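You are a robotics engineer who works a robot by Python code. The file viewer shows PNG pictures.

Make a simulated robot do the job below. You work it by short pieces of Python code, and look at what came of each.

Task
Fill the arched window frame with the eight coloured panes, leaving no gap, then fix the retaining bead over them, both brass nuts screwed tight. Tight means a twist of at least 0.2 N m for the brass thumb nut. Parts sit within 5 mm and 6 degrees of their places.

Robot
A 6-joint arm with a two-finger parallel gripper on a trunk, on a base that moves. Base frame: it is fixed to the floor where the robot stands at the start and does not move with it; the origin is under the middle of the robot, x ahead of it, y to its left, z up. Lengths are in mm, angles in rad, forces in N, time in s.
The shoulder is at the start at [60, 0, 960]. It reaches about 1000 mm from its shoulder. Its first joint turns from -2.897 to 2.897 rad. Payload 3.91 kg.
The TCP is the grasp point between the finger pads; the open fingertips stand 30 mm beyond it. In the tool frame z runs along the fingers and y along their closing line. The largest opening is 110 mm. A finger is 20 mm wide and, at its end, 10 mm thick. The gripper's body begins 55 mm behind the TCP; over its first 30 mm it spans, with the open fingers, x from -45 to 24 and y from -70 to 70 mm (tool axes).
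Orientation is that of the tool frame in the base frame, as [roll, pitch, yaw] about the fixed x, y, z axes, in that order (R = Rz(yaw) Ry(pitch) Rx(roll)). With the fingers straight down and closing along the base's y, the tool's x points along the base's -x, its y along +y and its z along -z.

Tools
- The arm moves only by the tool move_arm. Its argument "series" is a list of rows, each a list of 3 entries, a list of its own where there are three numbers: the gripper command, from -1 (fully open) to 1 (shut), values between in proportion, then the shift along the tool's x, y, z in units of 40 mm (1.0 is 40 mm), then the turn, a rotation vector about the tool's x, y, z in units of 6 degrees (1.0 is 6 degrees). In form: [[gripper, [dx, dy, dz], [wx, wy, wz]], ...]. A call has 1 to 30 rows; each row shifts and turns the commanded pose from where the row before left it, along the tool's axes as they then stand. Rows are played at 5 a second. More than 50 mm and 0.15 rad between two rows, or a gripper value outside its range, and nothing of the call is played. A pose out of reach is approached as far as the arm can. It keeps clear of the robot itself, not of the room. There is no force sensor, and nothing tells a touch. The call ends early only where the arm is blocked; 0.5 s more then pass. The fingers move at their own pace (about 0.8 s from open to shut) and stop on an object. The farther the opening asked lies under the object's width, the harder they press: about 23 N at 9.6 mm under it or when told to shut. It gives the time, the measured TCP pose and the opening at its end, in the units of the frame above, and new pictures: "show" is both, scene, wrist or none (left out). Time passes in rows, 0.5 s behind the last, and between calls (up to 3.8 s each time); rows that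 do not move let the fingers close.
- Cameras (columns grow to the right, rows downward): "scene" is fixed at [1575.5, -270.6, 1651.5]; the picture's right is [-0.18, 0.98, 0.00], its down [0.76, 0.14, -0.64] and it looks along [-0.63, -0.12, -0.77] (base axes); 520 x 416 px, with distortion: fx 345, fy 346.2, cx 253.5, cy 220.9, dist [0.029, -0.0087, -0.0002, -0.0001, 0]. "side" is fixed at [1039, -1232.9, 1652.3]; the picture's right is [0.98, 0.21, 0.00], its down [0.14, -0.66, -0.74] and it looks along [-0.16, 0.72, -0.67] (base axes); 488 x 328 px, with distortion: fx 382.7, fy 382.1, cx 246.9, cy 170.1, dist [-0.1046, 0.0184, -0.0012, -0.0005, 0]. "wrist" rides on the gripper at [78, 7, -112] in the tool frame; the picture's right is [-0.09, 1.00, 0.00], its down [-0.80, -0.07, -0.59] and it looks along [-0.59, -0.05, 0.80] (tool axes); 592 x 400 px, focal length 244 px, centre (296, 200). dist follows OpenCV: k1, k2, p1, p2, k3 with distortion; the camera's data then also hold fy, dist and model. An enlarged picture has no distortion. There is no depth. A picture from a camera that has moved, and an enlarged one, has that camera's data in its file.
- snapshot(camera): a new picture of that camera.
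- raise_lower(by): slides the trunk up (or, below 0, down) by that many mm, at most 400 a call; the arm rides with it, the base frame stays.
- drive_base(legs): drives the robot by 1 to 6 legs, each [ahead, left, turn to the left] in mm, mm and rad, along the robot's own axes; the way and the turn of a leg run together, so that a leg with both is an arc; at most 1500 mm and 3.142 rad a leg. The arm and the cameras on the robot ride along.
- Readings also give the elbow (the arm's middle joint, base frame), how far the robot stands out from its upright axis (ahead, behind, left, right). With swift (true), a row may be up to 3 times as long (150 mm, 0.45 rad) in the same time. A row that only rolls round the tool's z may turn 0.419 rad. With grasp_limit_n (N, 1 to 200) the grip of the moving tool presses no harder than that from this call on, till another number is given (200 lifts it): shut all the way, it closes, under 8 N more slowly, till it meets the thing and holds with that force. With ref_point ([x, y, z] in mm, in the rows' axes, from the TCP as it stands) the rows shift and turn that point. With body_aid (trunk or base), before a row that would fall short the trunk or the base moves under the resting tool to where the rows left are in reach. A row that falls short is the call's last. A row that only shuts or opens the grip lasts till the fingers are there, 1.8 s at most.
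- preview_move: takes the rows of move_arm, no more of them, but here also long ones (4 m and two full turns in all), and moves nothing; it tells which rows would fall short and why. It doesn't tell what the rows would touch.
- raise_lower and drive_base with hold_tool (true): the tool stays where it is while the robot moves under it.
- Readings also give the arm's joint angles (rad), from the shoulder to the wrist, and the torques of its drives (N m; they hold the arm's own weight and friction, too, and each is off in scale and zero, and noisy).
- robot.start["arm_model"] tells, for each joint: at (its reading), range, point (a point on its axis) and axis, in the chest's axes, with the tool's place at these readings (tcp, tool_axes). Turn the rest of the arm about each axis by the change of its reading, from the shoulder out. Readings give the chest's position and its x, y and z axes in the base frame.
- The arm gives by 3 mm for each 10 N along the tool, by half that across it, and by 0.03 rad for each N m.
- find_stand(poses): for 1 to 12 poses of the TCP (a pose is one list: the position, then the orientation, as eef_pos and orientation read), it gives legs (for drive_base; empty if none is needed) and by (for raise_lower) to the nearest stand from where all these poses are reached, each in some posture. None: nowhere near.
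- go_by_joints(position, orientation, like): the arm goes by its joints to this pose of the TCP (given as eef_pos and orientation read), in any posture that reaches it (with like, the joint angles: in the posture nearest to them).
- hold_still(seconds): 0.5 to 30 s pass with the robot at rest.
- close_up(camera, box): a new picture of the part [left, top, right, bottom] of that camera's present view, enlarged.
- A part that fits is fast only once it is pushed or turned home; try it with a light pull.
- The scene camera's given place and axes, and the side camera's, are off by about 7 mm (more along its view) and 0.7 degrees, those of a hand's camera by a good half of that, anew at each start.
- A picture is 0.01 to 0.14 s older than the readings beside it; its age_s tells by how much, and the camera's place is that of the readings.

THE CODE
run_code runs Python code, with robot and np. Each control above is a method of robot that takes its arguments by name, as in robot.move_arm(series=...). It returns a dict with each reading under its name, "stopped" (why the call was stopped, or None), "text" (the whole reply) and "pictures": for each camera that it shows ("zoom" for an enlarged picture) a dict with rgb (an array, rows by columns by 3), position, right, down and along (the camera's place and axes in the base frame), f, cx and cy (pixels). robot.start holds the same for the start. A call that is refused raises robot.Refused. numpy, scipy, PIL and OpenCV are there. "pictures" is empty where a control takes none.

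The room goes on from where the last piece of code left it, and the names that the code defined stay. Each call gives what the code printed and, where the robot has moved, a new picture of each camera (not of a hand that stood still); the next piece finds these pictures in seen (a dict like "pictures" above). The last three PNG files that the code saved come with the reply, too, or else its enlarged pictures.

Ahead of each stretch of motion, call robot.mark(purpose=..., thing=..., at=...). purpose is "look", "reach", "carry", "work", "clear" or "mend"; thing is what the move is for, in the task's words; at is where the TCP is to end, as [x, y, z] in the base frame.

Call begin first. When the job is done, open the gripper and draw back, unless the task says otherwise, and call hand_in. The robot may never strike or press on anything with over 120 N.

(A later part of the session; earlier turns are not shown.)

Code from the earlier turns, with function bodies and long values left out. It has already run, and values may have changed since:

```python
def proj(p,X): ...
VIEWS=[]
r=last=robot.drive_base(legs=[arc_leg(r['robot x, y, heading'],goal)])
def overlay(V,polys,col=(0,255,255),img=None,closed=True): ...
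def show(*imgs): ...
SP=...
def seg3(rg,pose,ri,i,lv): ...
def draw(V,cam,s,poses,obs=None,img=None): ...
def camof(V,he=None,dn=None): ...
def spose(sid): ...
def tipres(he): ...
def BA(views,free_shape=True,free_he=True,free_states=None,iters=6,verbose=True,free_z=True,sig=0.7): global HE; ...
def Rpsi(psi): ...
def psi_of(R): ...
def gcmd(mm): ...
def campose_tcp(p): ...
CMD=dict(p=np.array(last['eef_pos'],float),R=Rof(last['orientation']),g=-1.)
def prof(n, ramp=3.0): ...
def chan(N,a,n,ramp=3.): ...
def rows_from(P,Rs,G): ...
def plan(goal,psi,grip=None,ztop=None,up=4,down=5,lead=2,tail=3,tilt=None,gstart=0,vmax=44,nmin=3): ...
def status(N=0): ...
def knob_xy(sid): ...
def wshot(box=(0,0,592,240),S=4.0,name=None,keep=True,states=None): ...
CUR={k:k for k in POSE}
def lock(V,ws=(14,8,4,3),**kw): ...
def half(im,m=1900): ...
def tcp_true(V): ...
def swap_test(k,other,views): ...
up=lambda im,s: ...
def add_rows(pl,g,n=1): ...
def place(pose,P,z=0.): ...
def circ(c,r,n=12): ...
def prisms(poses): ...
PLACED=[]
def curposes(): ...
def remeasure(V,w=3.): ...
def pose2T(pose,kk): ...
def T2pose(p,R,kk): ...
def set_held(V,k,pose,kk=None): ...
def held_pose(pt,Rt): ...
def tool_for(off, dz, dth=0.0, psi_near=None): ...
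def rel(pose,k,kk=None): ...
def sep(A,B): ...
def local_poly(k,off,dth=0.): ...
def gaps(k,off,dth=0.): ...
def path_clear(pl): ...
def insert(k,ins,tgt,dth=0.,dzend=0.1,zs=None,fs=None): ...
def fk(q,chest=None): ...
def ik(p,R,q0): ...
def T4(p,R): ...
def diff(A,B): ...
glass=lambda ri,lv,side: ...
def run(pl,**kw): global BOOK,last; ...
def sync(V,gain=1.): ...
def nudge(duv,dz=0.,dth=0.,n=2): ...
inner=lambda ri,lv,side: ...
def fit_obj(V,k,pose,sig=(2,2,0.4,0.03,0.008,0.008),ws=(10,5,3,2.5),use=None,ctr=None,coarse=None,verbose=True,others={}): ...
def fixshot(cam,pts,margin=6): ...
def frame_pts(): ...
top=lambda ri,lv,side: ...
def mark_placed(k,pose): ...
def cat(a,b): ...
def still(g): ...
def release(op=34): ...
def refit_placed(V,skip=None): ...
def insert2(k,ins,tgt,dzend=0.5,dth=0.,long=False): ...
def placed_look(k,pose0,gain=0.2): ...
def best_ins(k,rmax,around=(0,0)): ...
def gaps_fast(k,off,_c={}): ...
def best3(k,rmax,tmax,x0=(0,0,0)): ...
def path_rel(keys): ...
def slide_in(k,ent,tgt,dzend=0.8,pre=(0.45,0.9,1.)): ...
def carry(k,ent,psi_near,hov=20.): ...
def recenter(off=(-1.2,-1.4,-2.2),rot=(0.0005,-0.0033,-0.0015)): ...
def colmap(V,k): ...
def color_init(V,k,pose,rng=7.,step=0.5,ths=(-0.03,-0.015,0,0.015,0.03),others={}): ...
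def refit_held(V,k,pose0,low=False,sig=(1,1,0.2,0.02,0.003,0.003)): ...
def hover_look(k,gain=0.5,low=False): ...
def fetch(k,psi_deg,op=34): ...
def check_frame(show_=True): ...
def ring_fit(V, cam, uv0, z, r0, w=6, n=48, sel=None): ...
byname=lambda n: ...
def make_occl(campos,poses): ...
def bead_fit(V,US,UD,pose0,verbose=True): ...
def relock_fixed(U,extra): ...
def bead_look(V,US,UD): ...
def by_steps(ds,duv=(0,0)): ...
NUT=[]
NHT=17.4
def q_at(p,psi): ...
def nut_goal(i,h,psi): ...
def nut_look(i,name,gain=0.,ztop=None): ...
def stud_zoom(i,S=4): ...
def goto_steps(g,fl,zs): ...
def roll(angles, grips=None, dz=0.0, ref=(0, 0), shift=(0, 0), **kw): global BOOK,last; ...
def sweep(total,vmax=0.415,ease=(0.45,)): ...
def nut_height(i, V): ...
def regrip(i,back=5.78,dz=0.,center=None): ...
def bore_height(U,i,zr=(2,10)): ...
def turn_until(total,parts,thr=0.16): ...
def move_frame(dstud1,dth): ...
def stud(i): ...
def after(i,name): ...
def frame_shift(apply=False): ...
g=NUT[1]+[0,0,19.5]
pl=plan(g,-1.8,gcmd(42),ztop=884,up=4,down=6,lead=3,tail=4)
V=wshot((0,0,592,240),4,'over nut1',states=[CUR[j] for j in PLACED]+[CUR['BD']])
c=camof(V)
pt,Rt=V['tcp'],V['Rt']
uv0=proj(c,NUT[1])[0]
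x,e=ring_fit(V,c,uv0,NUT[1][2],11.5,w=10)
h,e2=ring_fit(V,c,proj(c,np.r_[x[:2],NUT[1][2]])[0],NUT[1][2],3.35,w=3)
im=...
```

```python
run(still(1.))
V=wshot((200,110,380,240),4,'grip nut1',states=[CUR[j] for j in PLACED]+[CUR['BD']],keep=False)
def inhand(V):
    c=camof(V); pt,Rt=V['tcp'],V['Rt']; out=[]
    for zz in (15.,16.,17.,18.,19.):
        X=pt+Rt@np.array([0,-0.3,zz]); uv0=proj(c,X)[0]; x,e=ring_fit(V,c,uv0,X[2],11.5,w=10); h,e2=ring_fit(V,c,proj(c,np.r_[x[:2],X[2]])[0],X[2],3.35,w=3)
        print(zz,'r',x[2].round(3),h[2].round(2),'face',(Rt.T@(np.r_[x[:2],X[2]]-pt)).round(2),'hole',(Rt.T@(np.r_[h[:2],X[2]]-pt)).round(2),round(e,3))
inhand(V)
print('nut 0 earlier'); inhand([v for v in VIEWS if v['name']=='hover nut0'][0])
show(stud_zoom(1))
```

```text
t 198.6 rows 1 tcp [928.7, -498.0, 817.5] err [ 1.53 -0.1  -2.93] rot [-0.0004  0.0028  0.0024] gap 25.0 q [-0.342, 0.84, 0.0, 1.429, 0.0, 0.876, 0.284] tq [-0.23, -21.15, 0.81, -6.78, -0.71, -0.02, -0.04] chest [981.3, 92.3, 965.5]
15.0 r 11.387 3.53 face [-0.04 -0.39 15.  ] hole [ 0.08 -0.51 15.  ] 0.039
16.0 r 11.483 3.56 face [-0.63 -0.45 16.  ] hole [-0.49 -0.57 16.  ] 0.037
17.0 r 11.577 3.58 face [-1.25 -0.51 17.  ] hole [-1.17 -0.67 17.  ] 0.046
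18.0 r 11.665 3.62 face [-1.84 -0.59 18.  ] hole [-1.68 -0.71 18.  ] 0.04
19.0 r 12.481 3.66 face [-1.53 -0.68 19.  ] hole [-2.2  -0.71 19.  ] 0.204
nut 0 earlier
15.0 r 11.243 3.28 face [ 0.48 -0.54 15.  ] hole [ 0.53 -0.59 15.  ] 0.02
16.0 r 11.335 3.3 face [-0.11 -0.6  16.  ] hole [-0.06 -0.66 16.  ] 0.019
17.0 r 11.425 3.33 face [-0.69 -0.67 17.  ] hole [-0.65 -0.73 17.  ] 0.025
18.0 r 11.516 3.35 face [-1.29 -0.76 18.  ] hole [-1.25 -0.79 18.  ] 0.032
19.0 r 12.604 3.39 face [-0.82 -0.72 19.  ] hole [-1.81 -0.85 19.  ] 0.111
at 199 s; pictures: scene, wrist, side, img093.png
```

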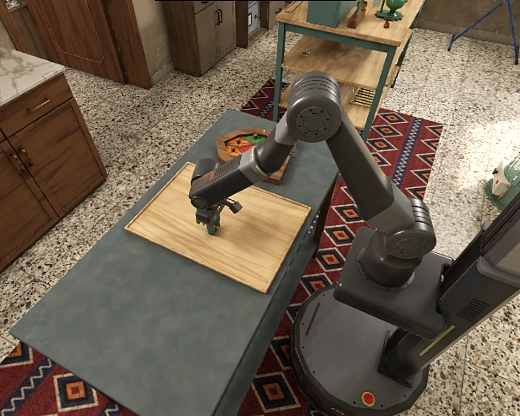

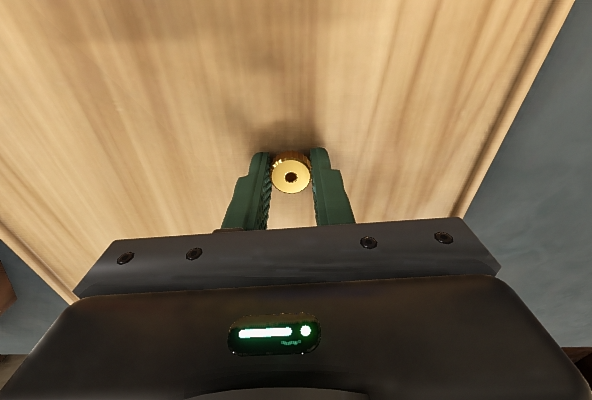

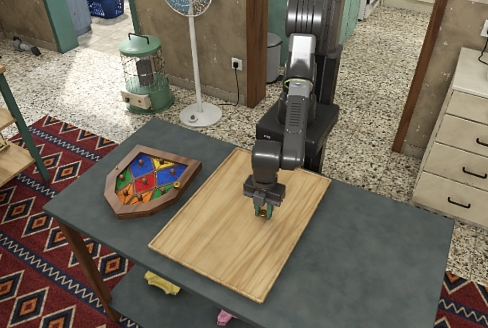

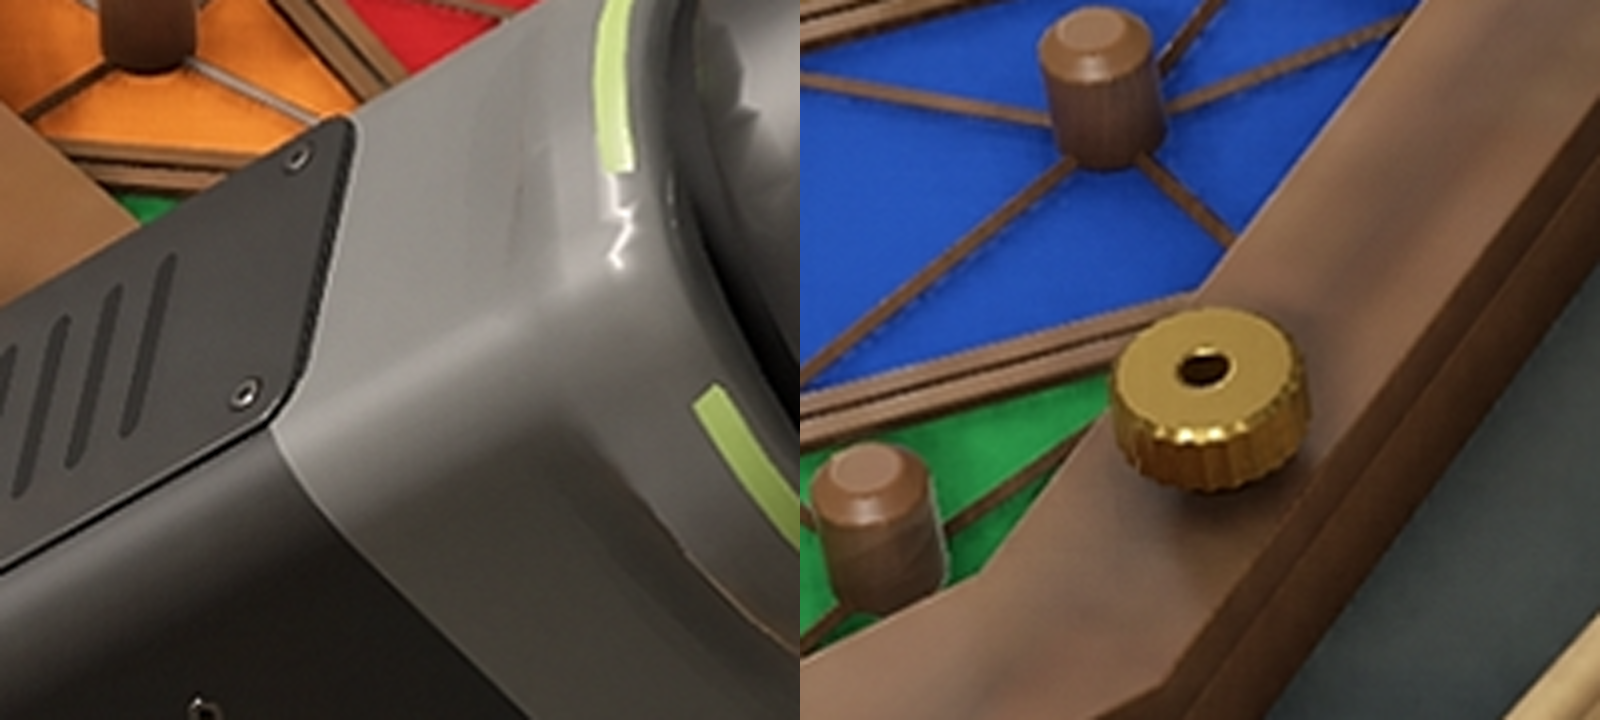

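```python
NH=np.array([-0.15,-0.2,16.35])
def nut_look(i,name,gain=0.):
    V=wshot((0,0,592,240),4,name,states=[CUR[j] for j in PLACED]+[CUR['BD']]); lock(V); sync(V,gain); c=camof(V); pt,Rt=tcp_true(V)
    X=pt+Rt@NH; uv0=proj(c,X)[0]; x,e=ring_fit(V,c,uv0,X[2],11.5,w=8,sel=lambda u:u[1]<uv0[1]+10); h,e2=ring_fit(V,c,proj(c,np.r_[x[:2],X[2]])[0],X[2],3.35,w=3)
    V['off']=(x[:2]+h[:2])/2-stud(i)[:2]; V['over']=X[2]-NHT-stud(i)[2]
    print('face',x.round(2),'hole',h.round(2),'in hand',(Rt.T@(np.r_[(x[:2]+h[:2])/2,X[2]]-pt)).round(2),'off stud',V['off'].round(2),'bottom over tip',round(V['over'],2),'tool z axis',Rt[:,2].round(4))
    im=draw(V,c,SP,{k:p_ for k,p_ in curposes().items() if k!='F'},V['ob']); V['dbg']=overlay(dict(c,rgb=im),[np.c_[circ(h[:2],h[2],40),np.full(40,X[2])],np.c_[circ(x[:2],x[2],40),np.full(40,X[2])],np.c_[circ(stud(i)[:2],3,20),np.full(20,stud(i)[2]-13.1)]])
    return V
recenter(off=(-1.5,-0.9,-5.5))
g=nut_goal(0,4.5,0.52); print(g)
robot.mark(purpose='carry',thing='second brass thumb nut',at=[float(x) for x in (g-[0,0,14]).round(0)])
pl=plan(g,0.52,None,ztop=882,up=5,down=5,lead=2,tail=2); print(np.c_[pl['P'],pl['A']].round(1))
run(pl)
V=nut_look(0,'hover nut1')
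show(half(V['dbg']),up(V['dbg'][450:860,900:1450],3),stud_zoom(0))
```

```text
[ 416.71737076 -416.58187878  856.96148397]
[[ 927.7 -497.4  820.2   -1.8]
 [ 927.7 -497.4  838.1   -1.8]
 [ 925.1 -497.   860.1   -1.8]
 [ 910.  -494.6  878.    -1.7]
 [ 882.6 -490.3  882.    -1.6]
 [ 852.5 -485.5  882.    -1.5]
 [ 822.5 -480.8  882.    -1.3]
 [ 792.4 -476.   882.    -1.2]
 [ 762.4 -471.2  882.    -1. ]
 [ 732.3 -466.5  882.    -0.9]
 [ 702.2 -461.7  882.    -0.8]
 [ 672.2 -457.   882.    -0.6]
 [ 642.1 -452.2  882.    -0.5]
 [ 612.1 -447.5  882.    -0.4]
 [ 582.  -442.7  882.    -0.2]
 [ 552.  -438.   882.    -0.1]
 [ 521.9 -433.2  882.     0. ]
 [ 491.9 -428.5  882.     0.2]
 [ 461.8 -423.7  882.     0.3]
 [ 434.3 -419.4  880.8    0.4]
 [ 419.3 -417.   874.3    0.5]
 [ 416.7 -416.6  864.6    0.5]
 [ 416.7 -416.6  858.2    0.5]
 [ 416.7 -416.6  857.     0.5]]
t 204.4 rows 24 tcp [416.6, -416.9, 855.8] err [-0.12 -0.32 -1.16] rot [ 0.003  -0.0041 -0.0054] gap 25.0 q [0.503, 1.133, 0.0, 0.674, 0.0, 1.344, -2.875] tq [-0.38, -28.1, 0.87, -8.98, -0.99, -0.07, 0.03] chest [978.2, 92.2, 966.2]
true [ 416.75 -416.85  858.36] vs cmd [ 0.04 -0.27  1.39] [ 0.0064 -0.0043 -0.001 ] vs book [-1.4813 -0.4253 -5.7512  0.0069 -0.0076 -0.0025] dn [0.1562 0.1236 0.243  0.0039 0.0008 0.0003]
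face [ 417.77 -416.78   11.48] hole [ 417.86 -416.71    3.36] in hand [-0.86 -0.49 16.35] off stud [ 0.87 -0.06] bottom over tip 5.9 tool z axis [ 0.0043  0.0064 -1.    ]
at 204 s; pictures: scene, wrist, side, img094.png, img095.png, img096.png
```

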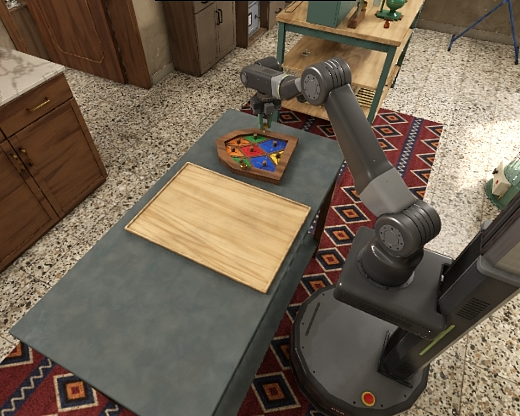

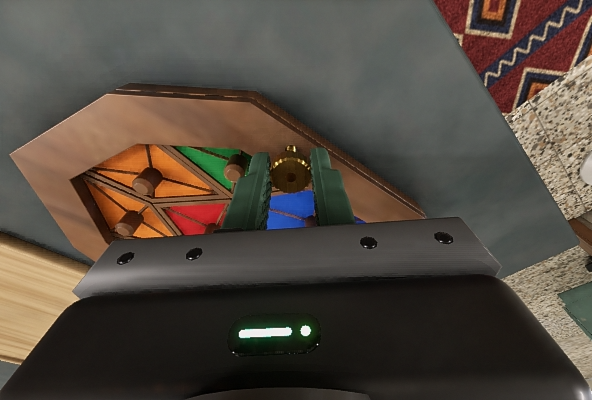

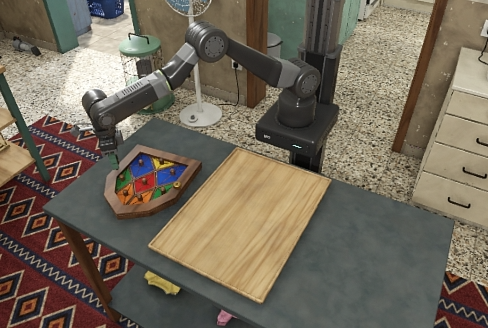

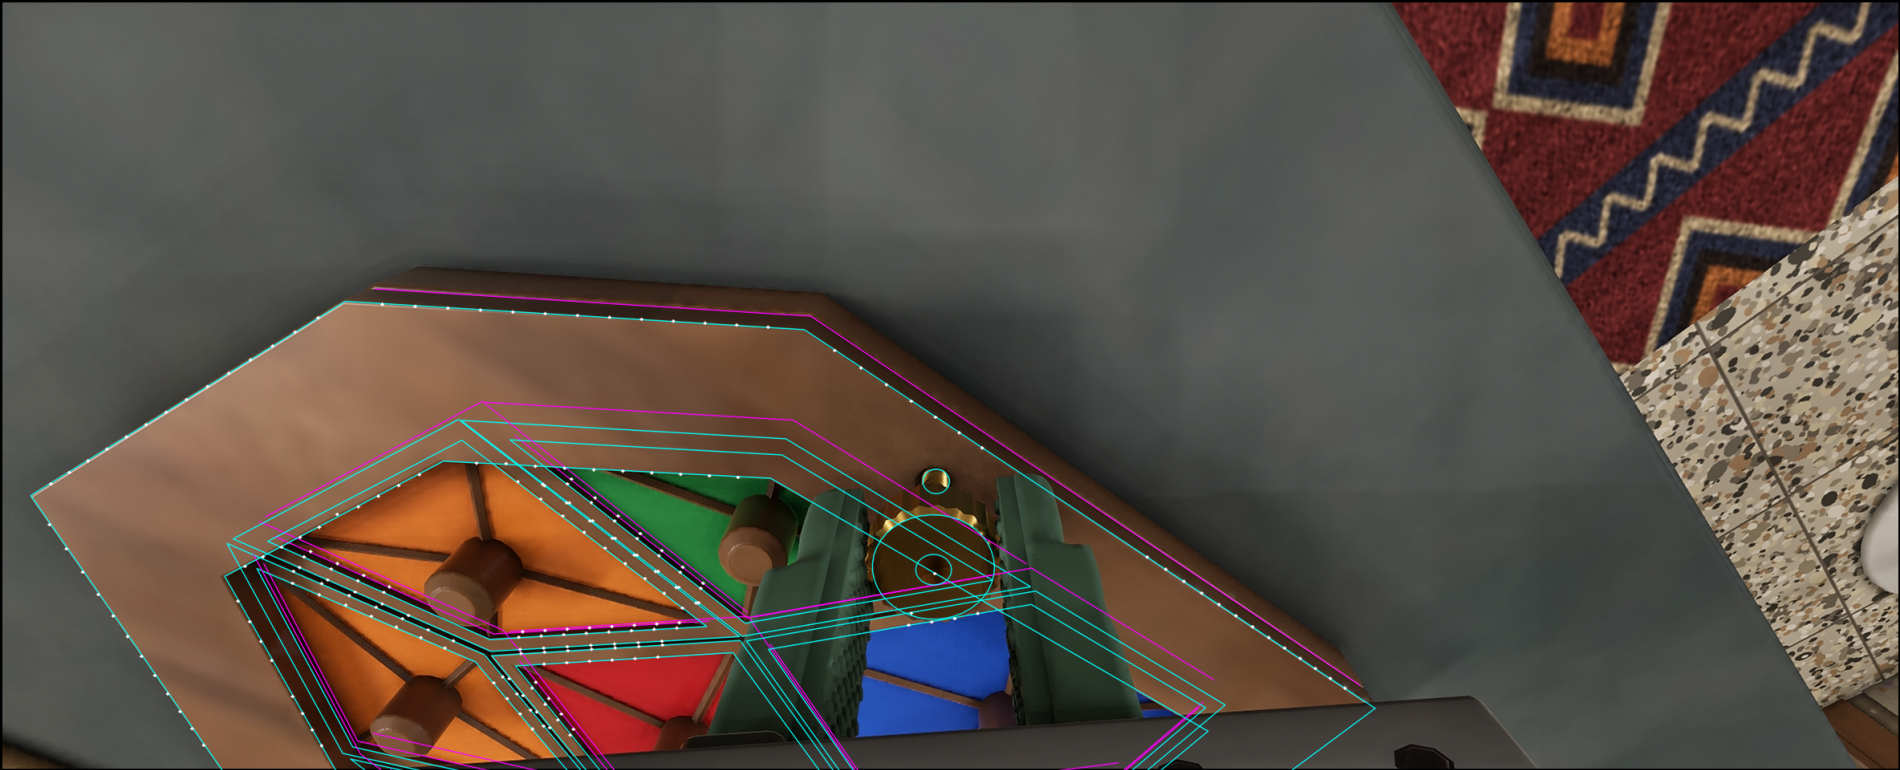

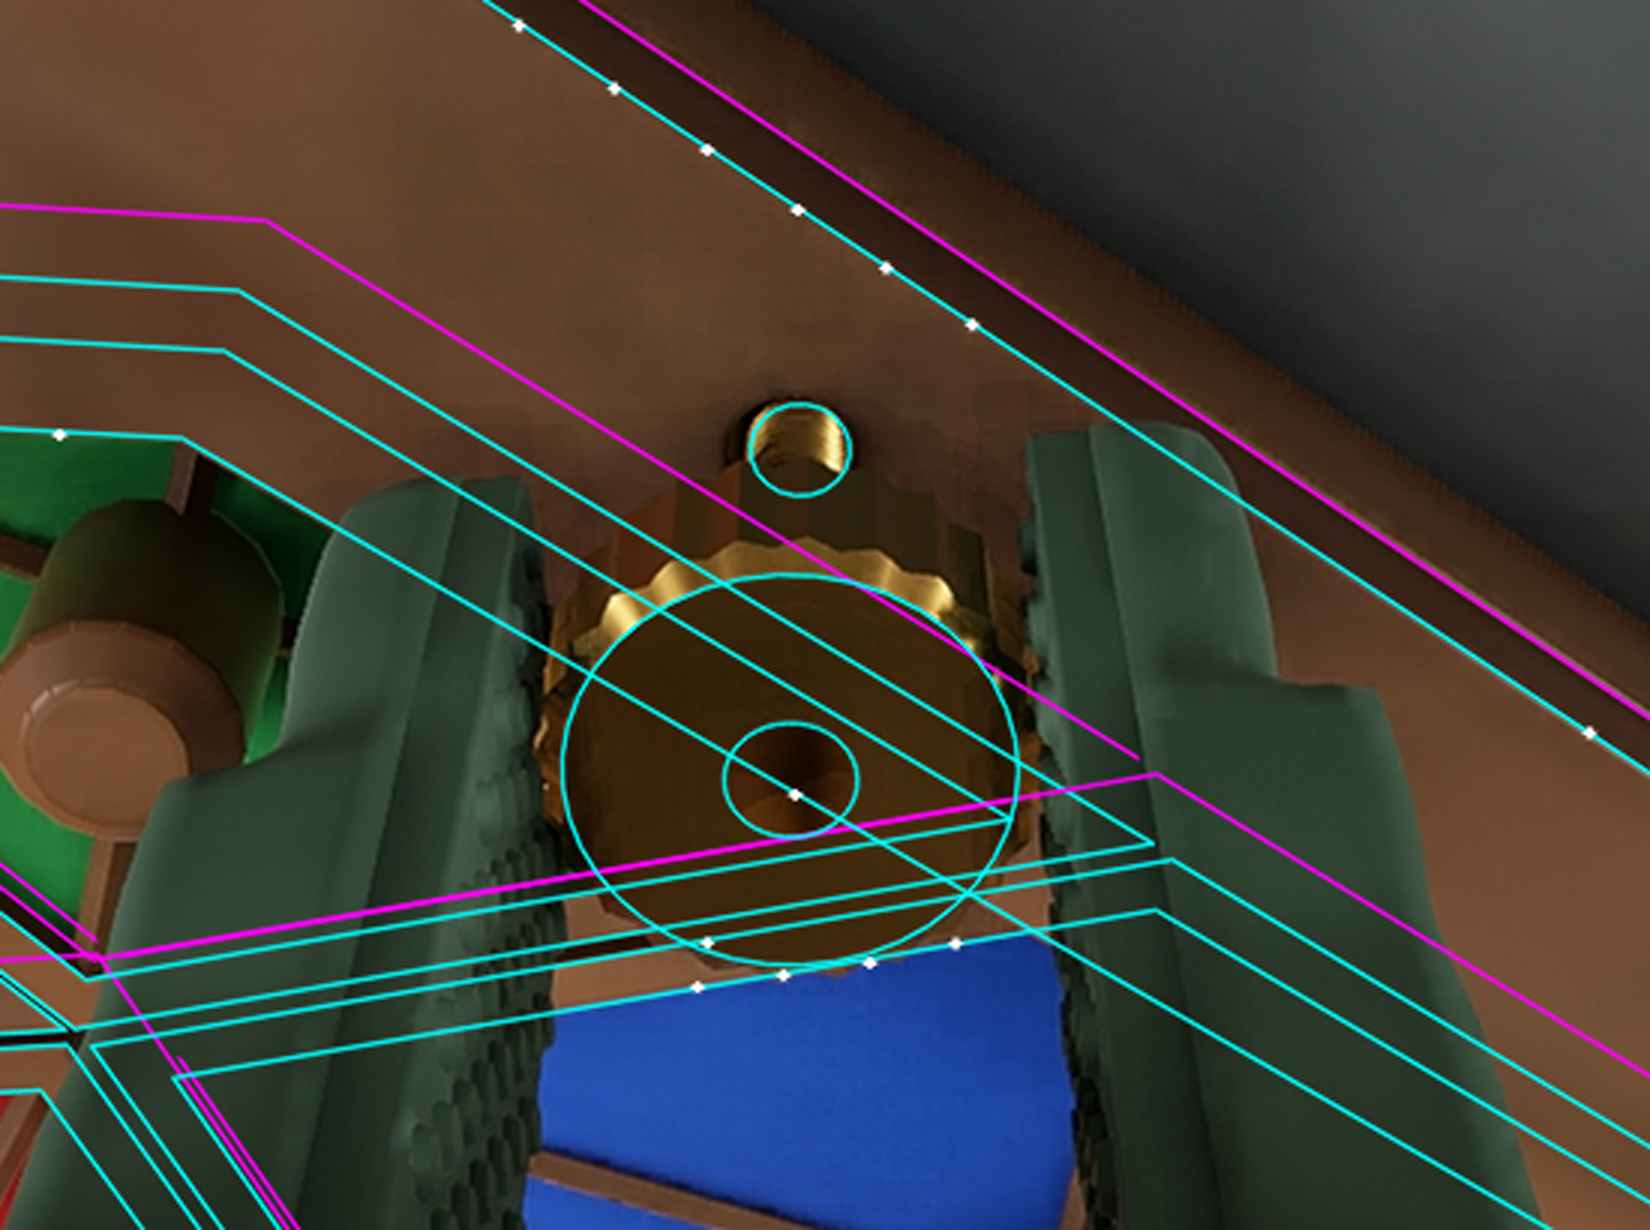

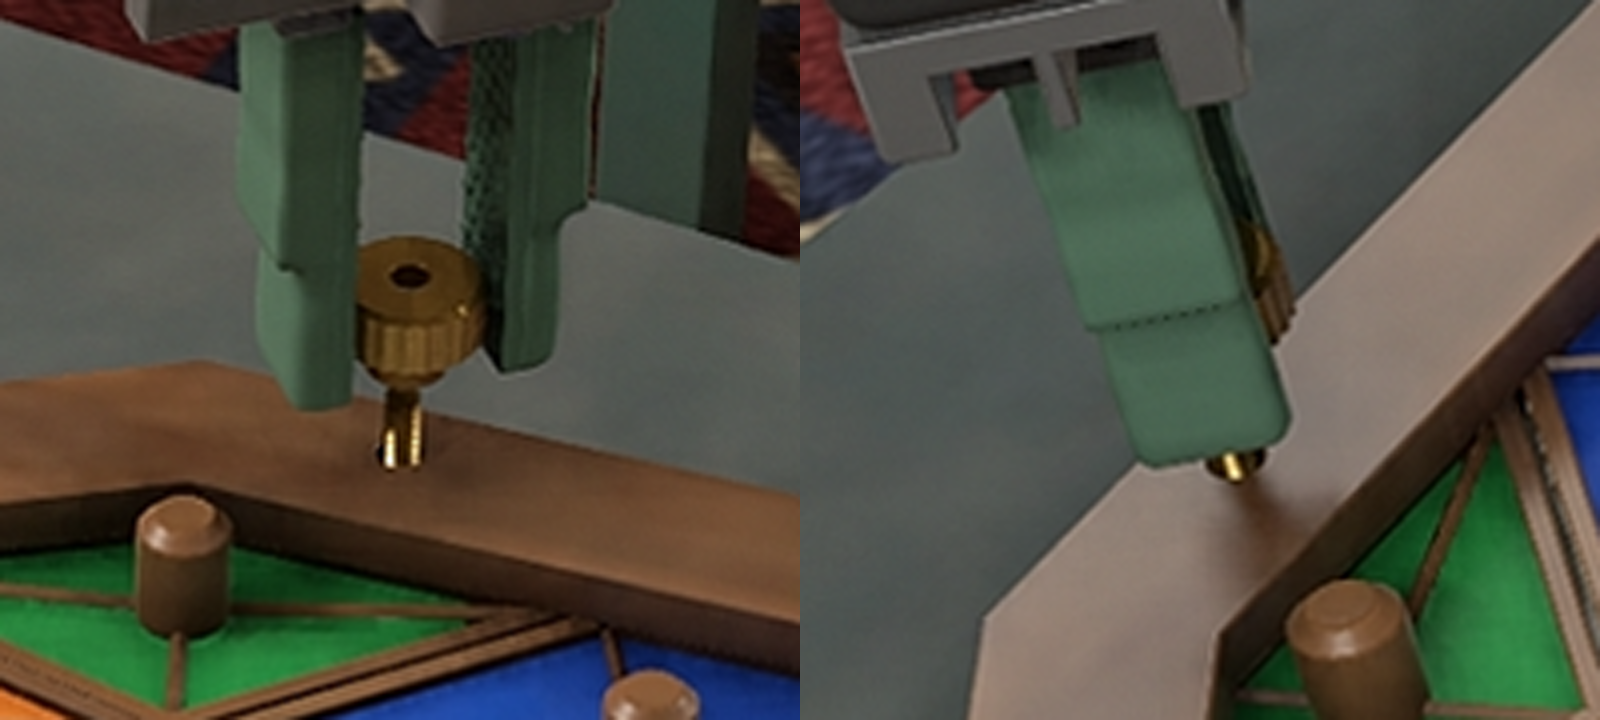

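```python
NH=np.array([-0.8,-0.45,16.35])
g=CMD['p']+np.array([-0.7,0.05,0]); zs=CMD['p'][2]-np.cumsum([1.8,2.5,2.5,3,3,2.3,1.2])
run(goto_steps(g,[0.8,1,1,1,1,1,1],zs))
V=nut_look(0,'set nut1'); frame_shift()
show(up(V['dbg'][450:860,900:1450],2),stud_zoom(0))
```

```text
t 206.0 rows 7 tcp [416.6, -417.5, 842.9] err [ 0.58 -0.97  2.24] rot [ 0.0001 -0.0011 -0.0044] gap 25.0 q [0.503, 1.15, 0.0, 0.681, -0.002, 1.316, -2.873] tq [-1.71, -25.42, 0.79, -6.96, -0.43, 0.53, 0.02] chest [978.1, 92.3, 966.3]
true [ 415.81 -417.03  843.83] vs cmd [-0.21 -0.5   3.16] [ 0.0035 -0.0022 -0.0015] vs book [-1.674  -0.6461 -3.9834  0.004  -0.0055 -0.003 ] dn [-1.1678 -0.2032  0.4608  0.0022  0.0002  0.0013]
face [ 416.61 -417.08   11.5 ] hole [ 416.63 -417.08    3.37] in hand [-0.62 -0.48 16.35] off stud [-0.33 -0.4 ] bottom over tip -8.63 tool z axis [ 0.0022  0.0035 -1.    ]
scene shift at studs [array([0.2 , 0.17]), array([0.19, 0.1 ])] turn -0.0003 370
side shift at studs [array([0.05, 0.05]), array([ 0.03, -0.05])] turn -0.0005 374
at 206 s; pictures: scene, wrist, side, img097.png, img098.png
```

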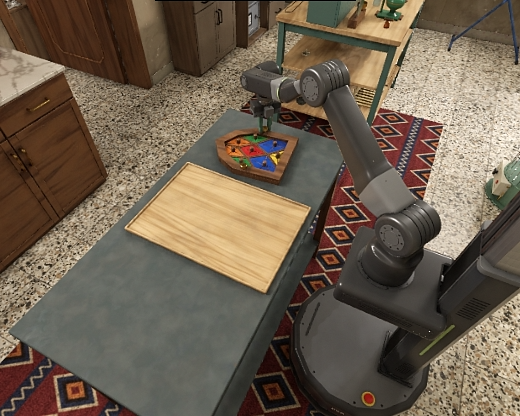

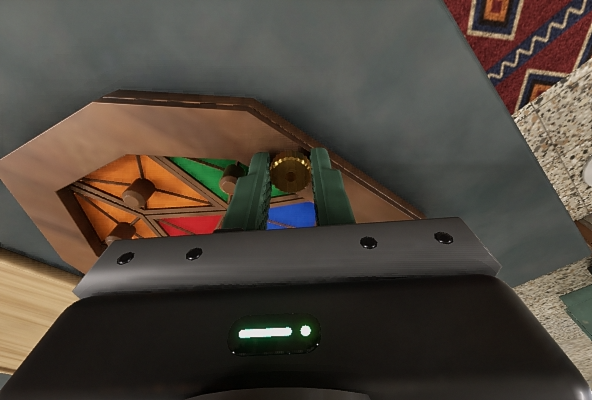

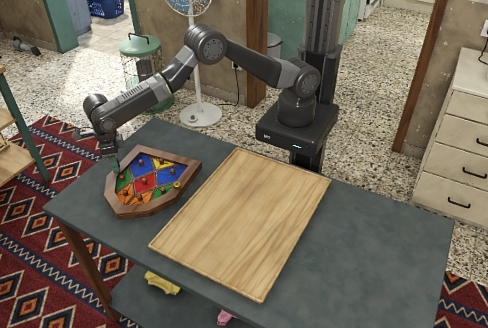

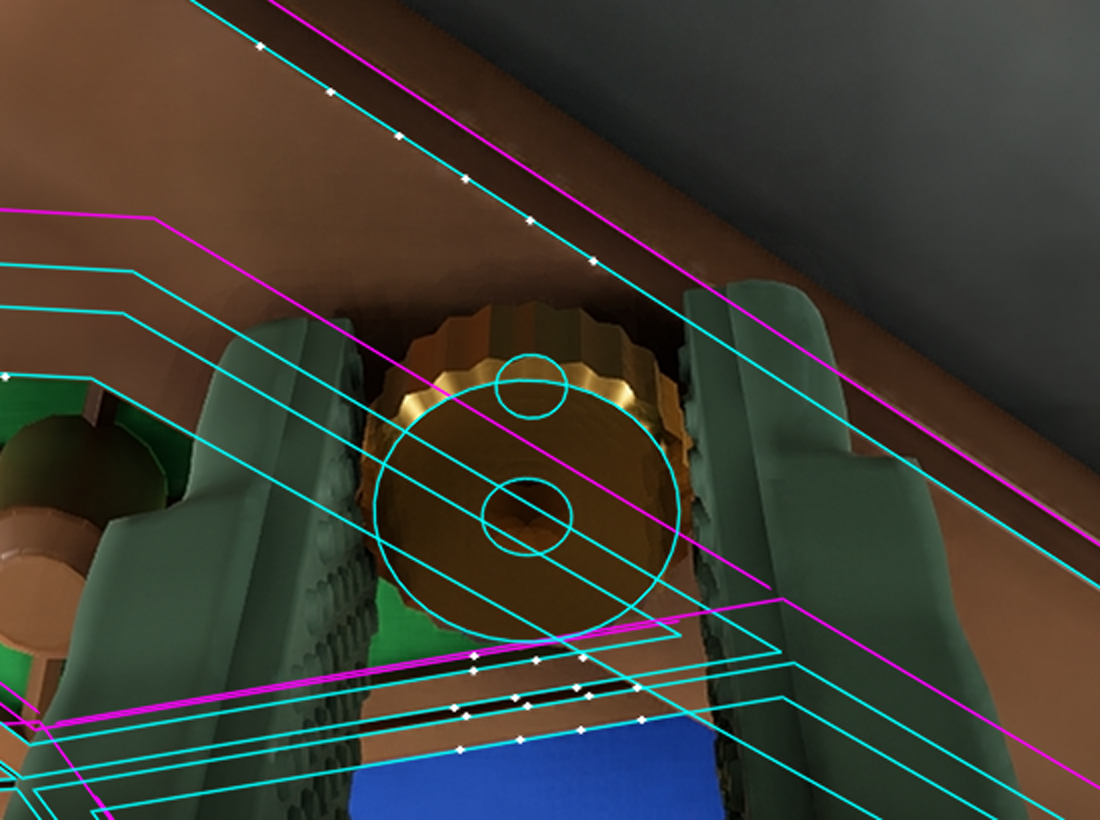

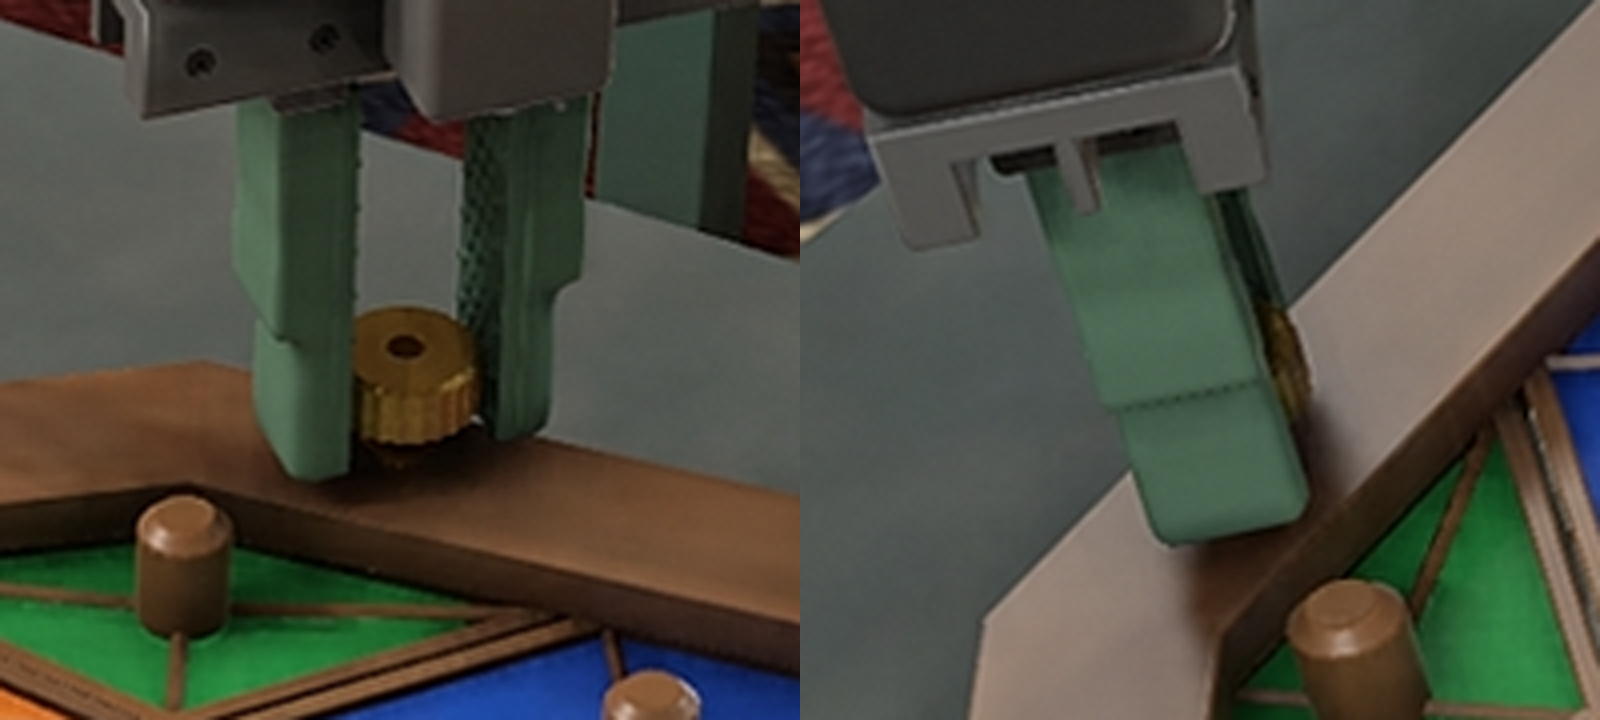

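```python
robot.mark(purpose='work',thing='second brass thumb nut',at=[417,-417,839])
roll(sweep(5.76),dz=0.8,ref=(-0.5,-0.35),shift=(0.2,0.3))
V=after(0,'n1_s1'); frame_shift()
show(up(V['rgb'][560:800,1040:1290],3),stud_zoom(0))
```

```text
t 209.4 rows 15 tcp [416.9, -418.3, 841.9] err [ 0.63 -1.76  2.04] rot [ 0.0029 -0.001   0.0014] gap 23.5 q [0.503, 1.152, 0.0, 0.681, -0.003, 1.316, 2.883] tq [-2.38, -25.54, 0.76, -8.08, -0.2, -0.38, -0.07] chest [979.9, 93.4, 965.2]
true [ 416.17 -417.19  842.55] vs cmd [-0.1  -0.64  2.69] [ 0.0028 -0.0008  0.0041] vs book [-1.5618 -0.7897 -4.4605  0.0033 -0.0041  0.0025] dn [-0.0825  0.4455  1.4383  0.0007  0.0019  0.0043]
tcp off stud [-0.78 -0.51 23.84] nut over bead (np.float64(2.15), 0.27, np.float64(-0.15))
scene shift at studs [array([0.19, 0.19]), array([0.17, 0.09])] turn -0.0004 374
side shift at studs [array([0.05, 0.05]), array([ 0.03, -0.05])] turn -0.0005 368
at 209 s; pictures: scene, wrist, side, img099.png, img100.png
```

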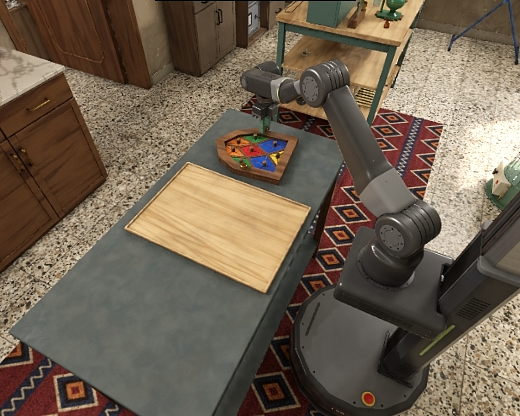

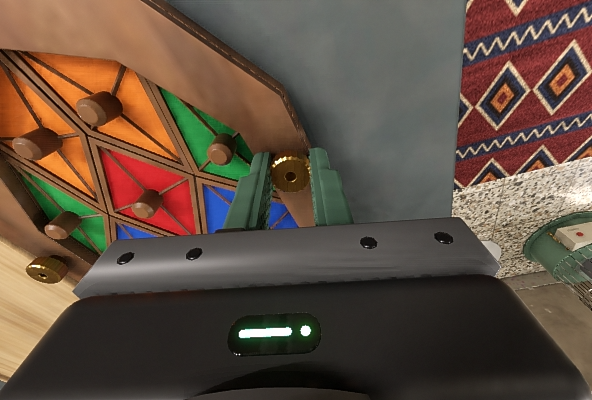

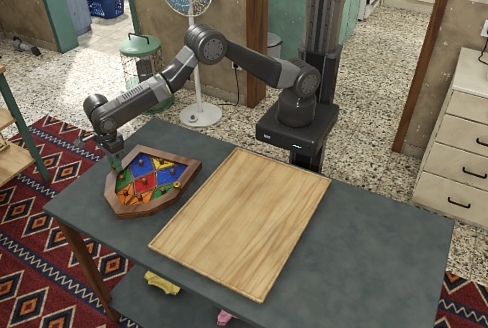

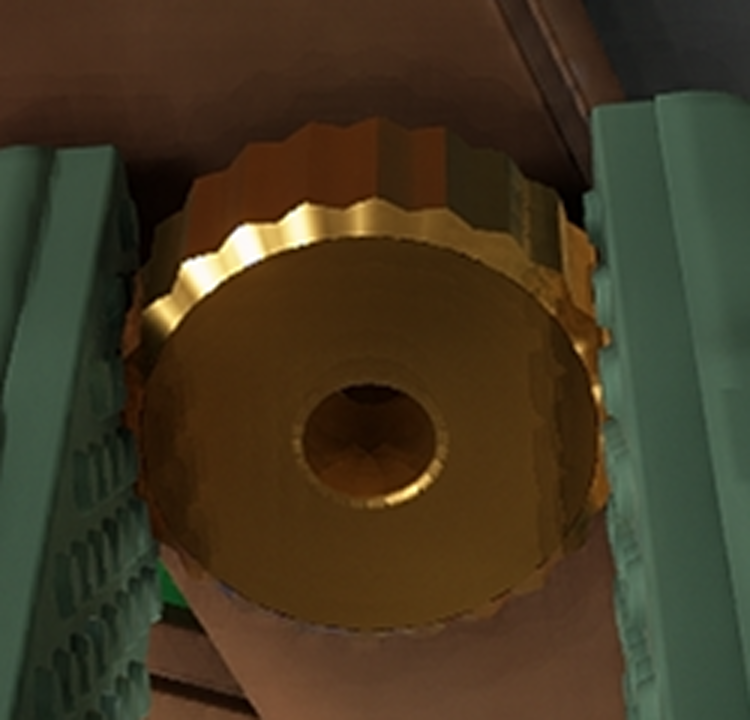

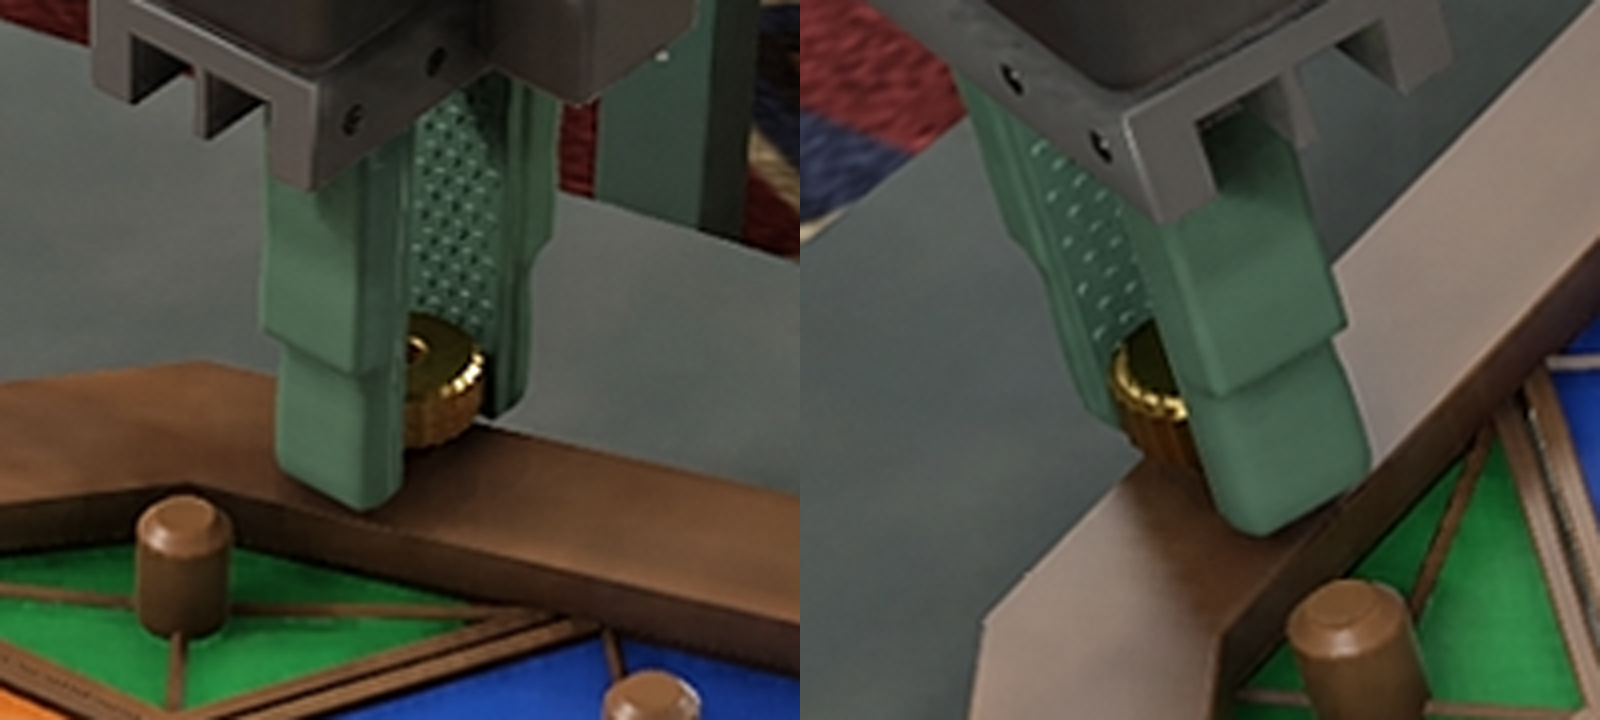

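```python
B=7*np.pi/4
regrip(0,B,dz=-1.0,center=CMD['p'][:2]+[0.8,-0.1])
roll(sweep(B),dz=0.85,ref=(0,-0.2))
V=after(0,'n1_s2'); frame_shift()
show(up(V['rgb'][560:800,1040:1290],3))
```

```text
t 213.9 rows 17 tcp [418.0, -417.3, 841.6] err [ 0.81 -0.75  0.74] rot [-0.002  -0.0026  0.0058] gap 23.5 q [0.503, 1.145, 0.0, 0.693, 0.002, 1.304, -2.621] tq [-1.12, -28.44, 0.81, -9.52, -0.79, -0.11, 0.02] chest [979.5, 92.9, 965.1]
t 217.3 rows 15 tcp [417.6, -417.1, 840.4] err [ 0.53 -0.46  0.39] rot [ 0.0014 -0.0015 -0.0036] gap 23.5 q [0.503, 1.148, 0.0, 0.693, -0.003, 1.306, 2.885] tq [-3.7, -27.52, 0.75, -9.88, -0.13, -1.04, -0.06] chest [979.9, 93.5, 965.1]
true [ 416.73 -416.11  841.18] vs cmd [-0.35  0.53  1.17] [0.0017 0.0014 0.0043] vs book [-1.8066  0.3838 -5.973   0.0022 -0.0019  0.0028] dn [ 0.5304 -0.7819  1.1301 -0.0007  0.0013  0.0044]
tcp off stud [-0.22  0.57 22.47] nut over bead (np.float64(1.7), 0.28, np.float64(-0.15))
scene shift at studs [array([0.77, 1.02]), array([0.6 , 0.01])] turn -0.0044 370
side shift at studs [array([0.63, 0.88]), array([ 0.45, -0.13])] turn -0.0044 367
at 217 s; pictures: scene, wrist, side, img101.png
```

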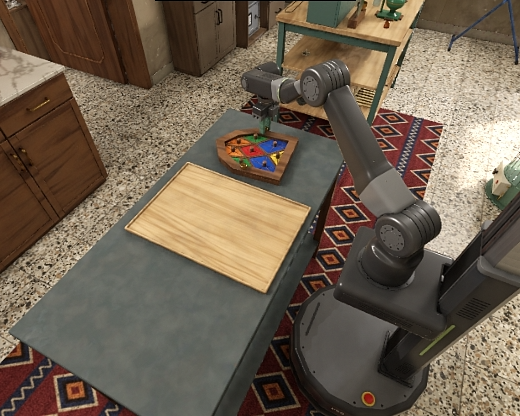

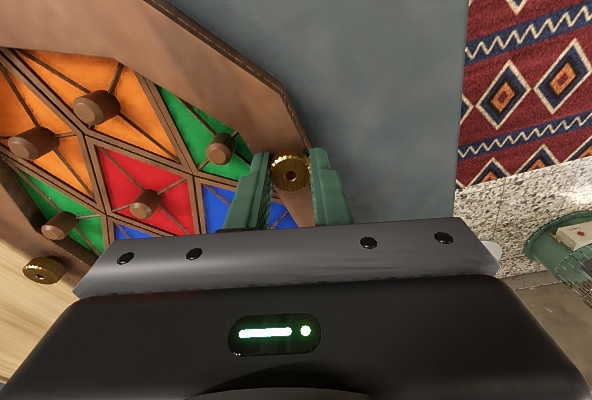

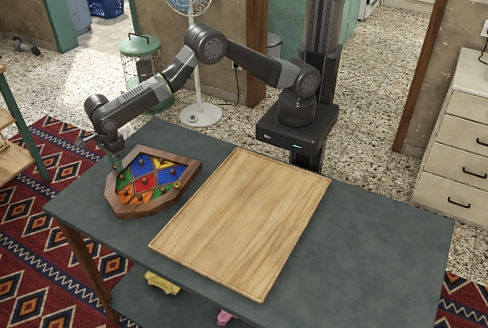

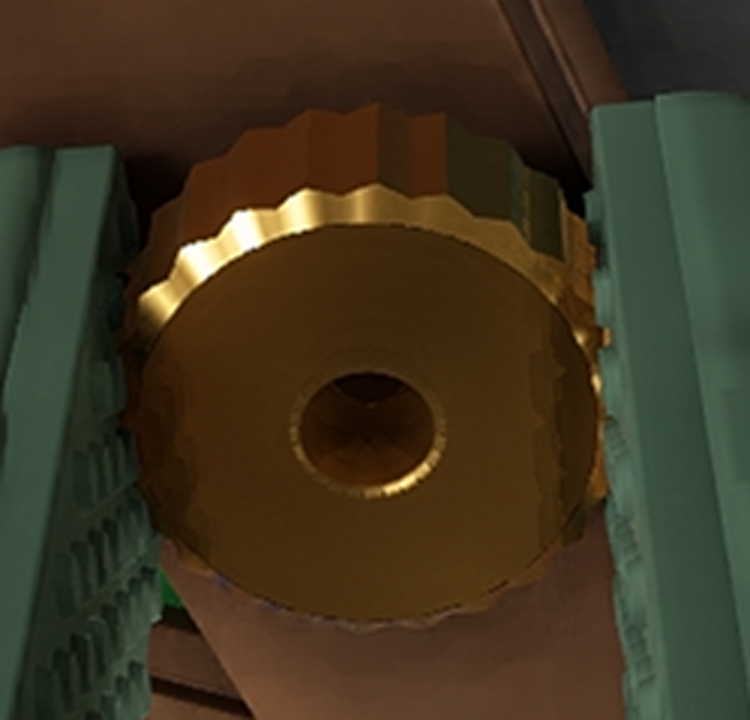

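```python
frame_shift(apply=True)
regrip(0,B,dz=-0.2,center=CMD['p'][:2]+[0.15,-0.2])
roll(sweep(B),dz=0.85,ref=(0,-0.2))
V=after(0,'n1_s3'); frame_shift()
if abs(last['joint torques'][6])<0.12 and last['finger_gap']<23.8:
    regrip(0,B,dz=-0.2)
    roll(sweep(B),dz=0.85,ref=(0,-0.2))
    V=after(0,'n1_s4'); frame_shift()
show(np.hstack([up(v['rgb'][560:800,1040:1290],3) for v in VIEWS[-2:]]),stud_zoom(0))
```

```text
scene shift at studs [array([0.78, 1.02]), array([0.6 , 0.01])] turn -0.0043 370
side shift at studs [array([0.63, 0.88]), array([ 0.45, -0.13])] turn -0.0044 368
t 221.8 rows 17 tcp [417.4, -416.2, 839.9] err [ 0.06  0.55 -0.31] rot [-0.0032 -0.0019  0.0058] gap 23.6 q [0.503, 1.148, 0.0, 0.691, 0.003, 1.304, -2.623] tq [-1.85, -27.4, 0.84, -9.16, -0.65, 0.2, 0.03] chest [979.5, 92.9, 965.1]
t 225.2 rows 15 tcp [417.2, -417.1, 838.3] err [-0.02 -0.26 -1.06] rot [ 0.002  -0.0005 -0.0006] gap 23.5 q [0.501, 1.15, 0.0, 0.691, -0.003, 1.304, 2.883] tq [-3.13, -27.22, 0.92, -8.69, 0.0, 0.11, 0.0] chest [979.5, 93.1, 965.2]
true [ 416.92 -416.2   839.71] vs cmd [-0.3   0.64  0.35] [0.002  0.0011 0.0053] vs book [-1.7622  0.4959 -6.7944  0.0025 -0.0022  0.0038] dn [-0.3351  0.7571  1.1367  0.0016  0.0014  0.0033]
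tcp off stud [-0.74 -0.47 21.  ] nut over bead (np.float64(0.45), 0.29, np.float64(-0.15))
scene shift at studs [array([-0.  , -0.33]), array([ 0.06, -0.  ])] turn 0.0014 371
side shift at studs [array([-0.09, -0.45]), array([-0.04, -0.13])] turn 0.0014 369
t 229.7 rows 17 tcp [417.5, -417.6, 838.0] err [ 0.16 -0.85 -1.56] rot [-0.0005 -0.0043  0.0018] gap 23.6 q [0.501, 1.15, 0.0, 0.689, 0.002, 1.304, -2.616] tq [-2.07, -27.42, 0.89, -9.96, -0.63, -0.21, 0.02] chest [979.6, 93.1, 965.1]
t 233.1 rows 15 tcp [417.9, -418.2, 837.5] err [ 0.68 -1.36 -1.21] rot [-0.0006  0.001   0.0034] gap 23.5 q [0.501, 1.15, 0.0, 0.695, -0.003, 1.299, 2.882] tq [-3.09, -27.18, 0.86, -8.6, -0.13, 0.21, -0.02] chest [978.7, 92.6, 964.4]
true [ 416.87 -416.45  838.82] vs cmd [-0.35  0.39  0.11] [0.0002 0.0012 0.0046] vs book [-1.804   0.2483 -7.0372  0.0007 -0.0021  0.0031] dn [0.1897 0.9456 0.9636 0.0012 0.0011 0.0005]
tcp off stud [-0.78 -0.71 20.11] nut over bead (np.float64(-0.55), 0.29, np.float64(0.0))
scene shift at studs [array([ 0.19, -0.89]), array([ 0.33, -0.07])] turn 0.0036 374
side shift at studs [array([ 0.  , -1.16]), array([ 0.16, -0.28])] turn 0.0038 369
at 233 s; pictures: scene, wrist, side, img102.png, img103.png
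```

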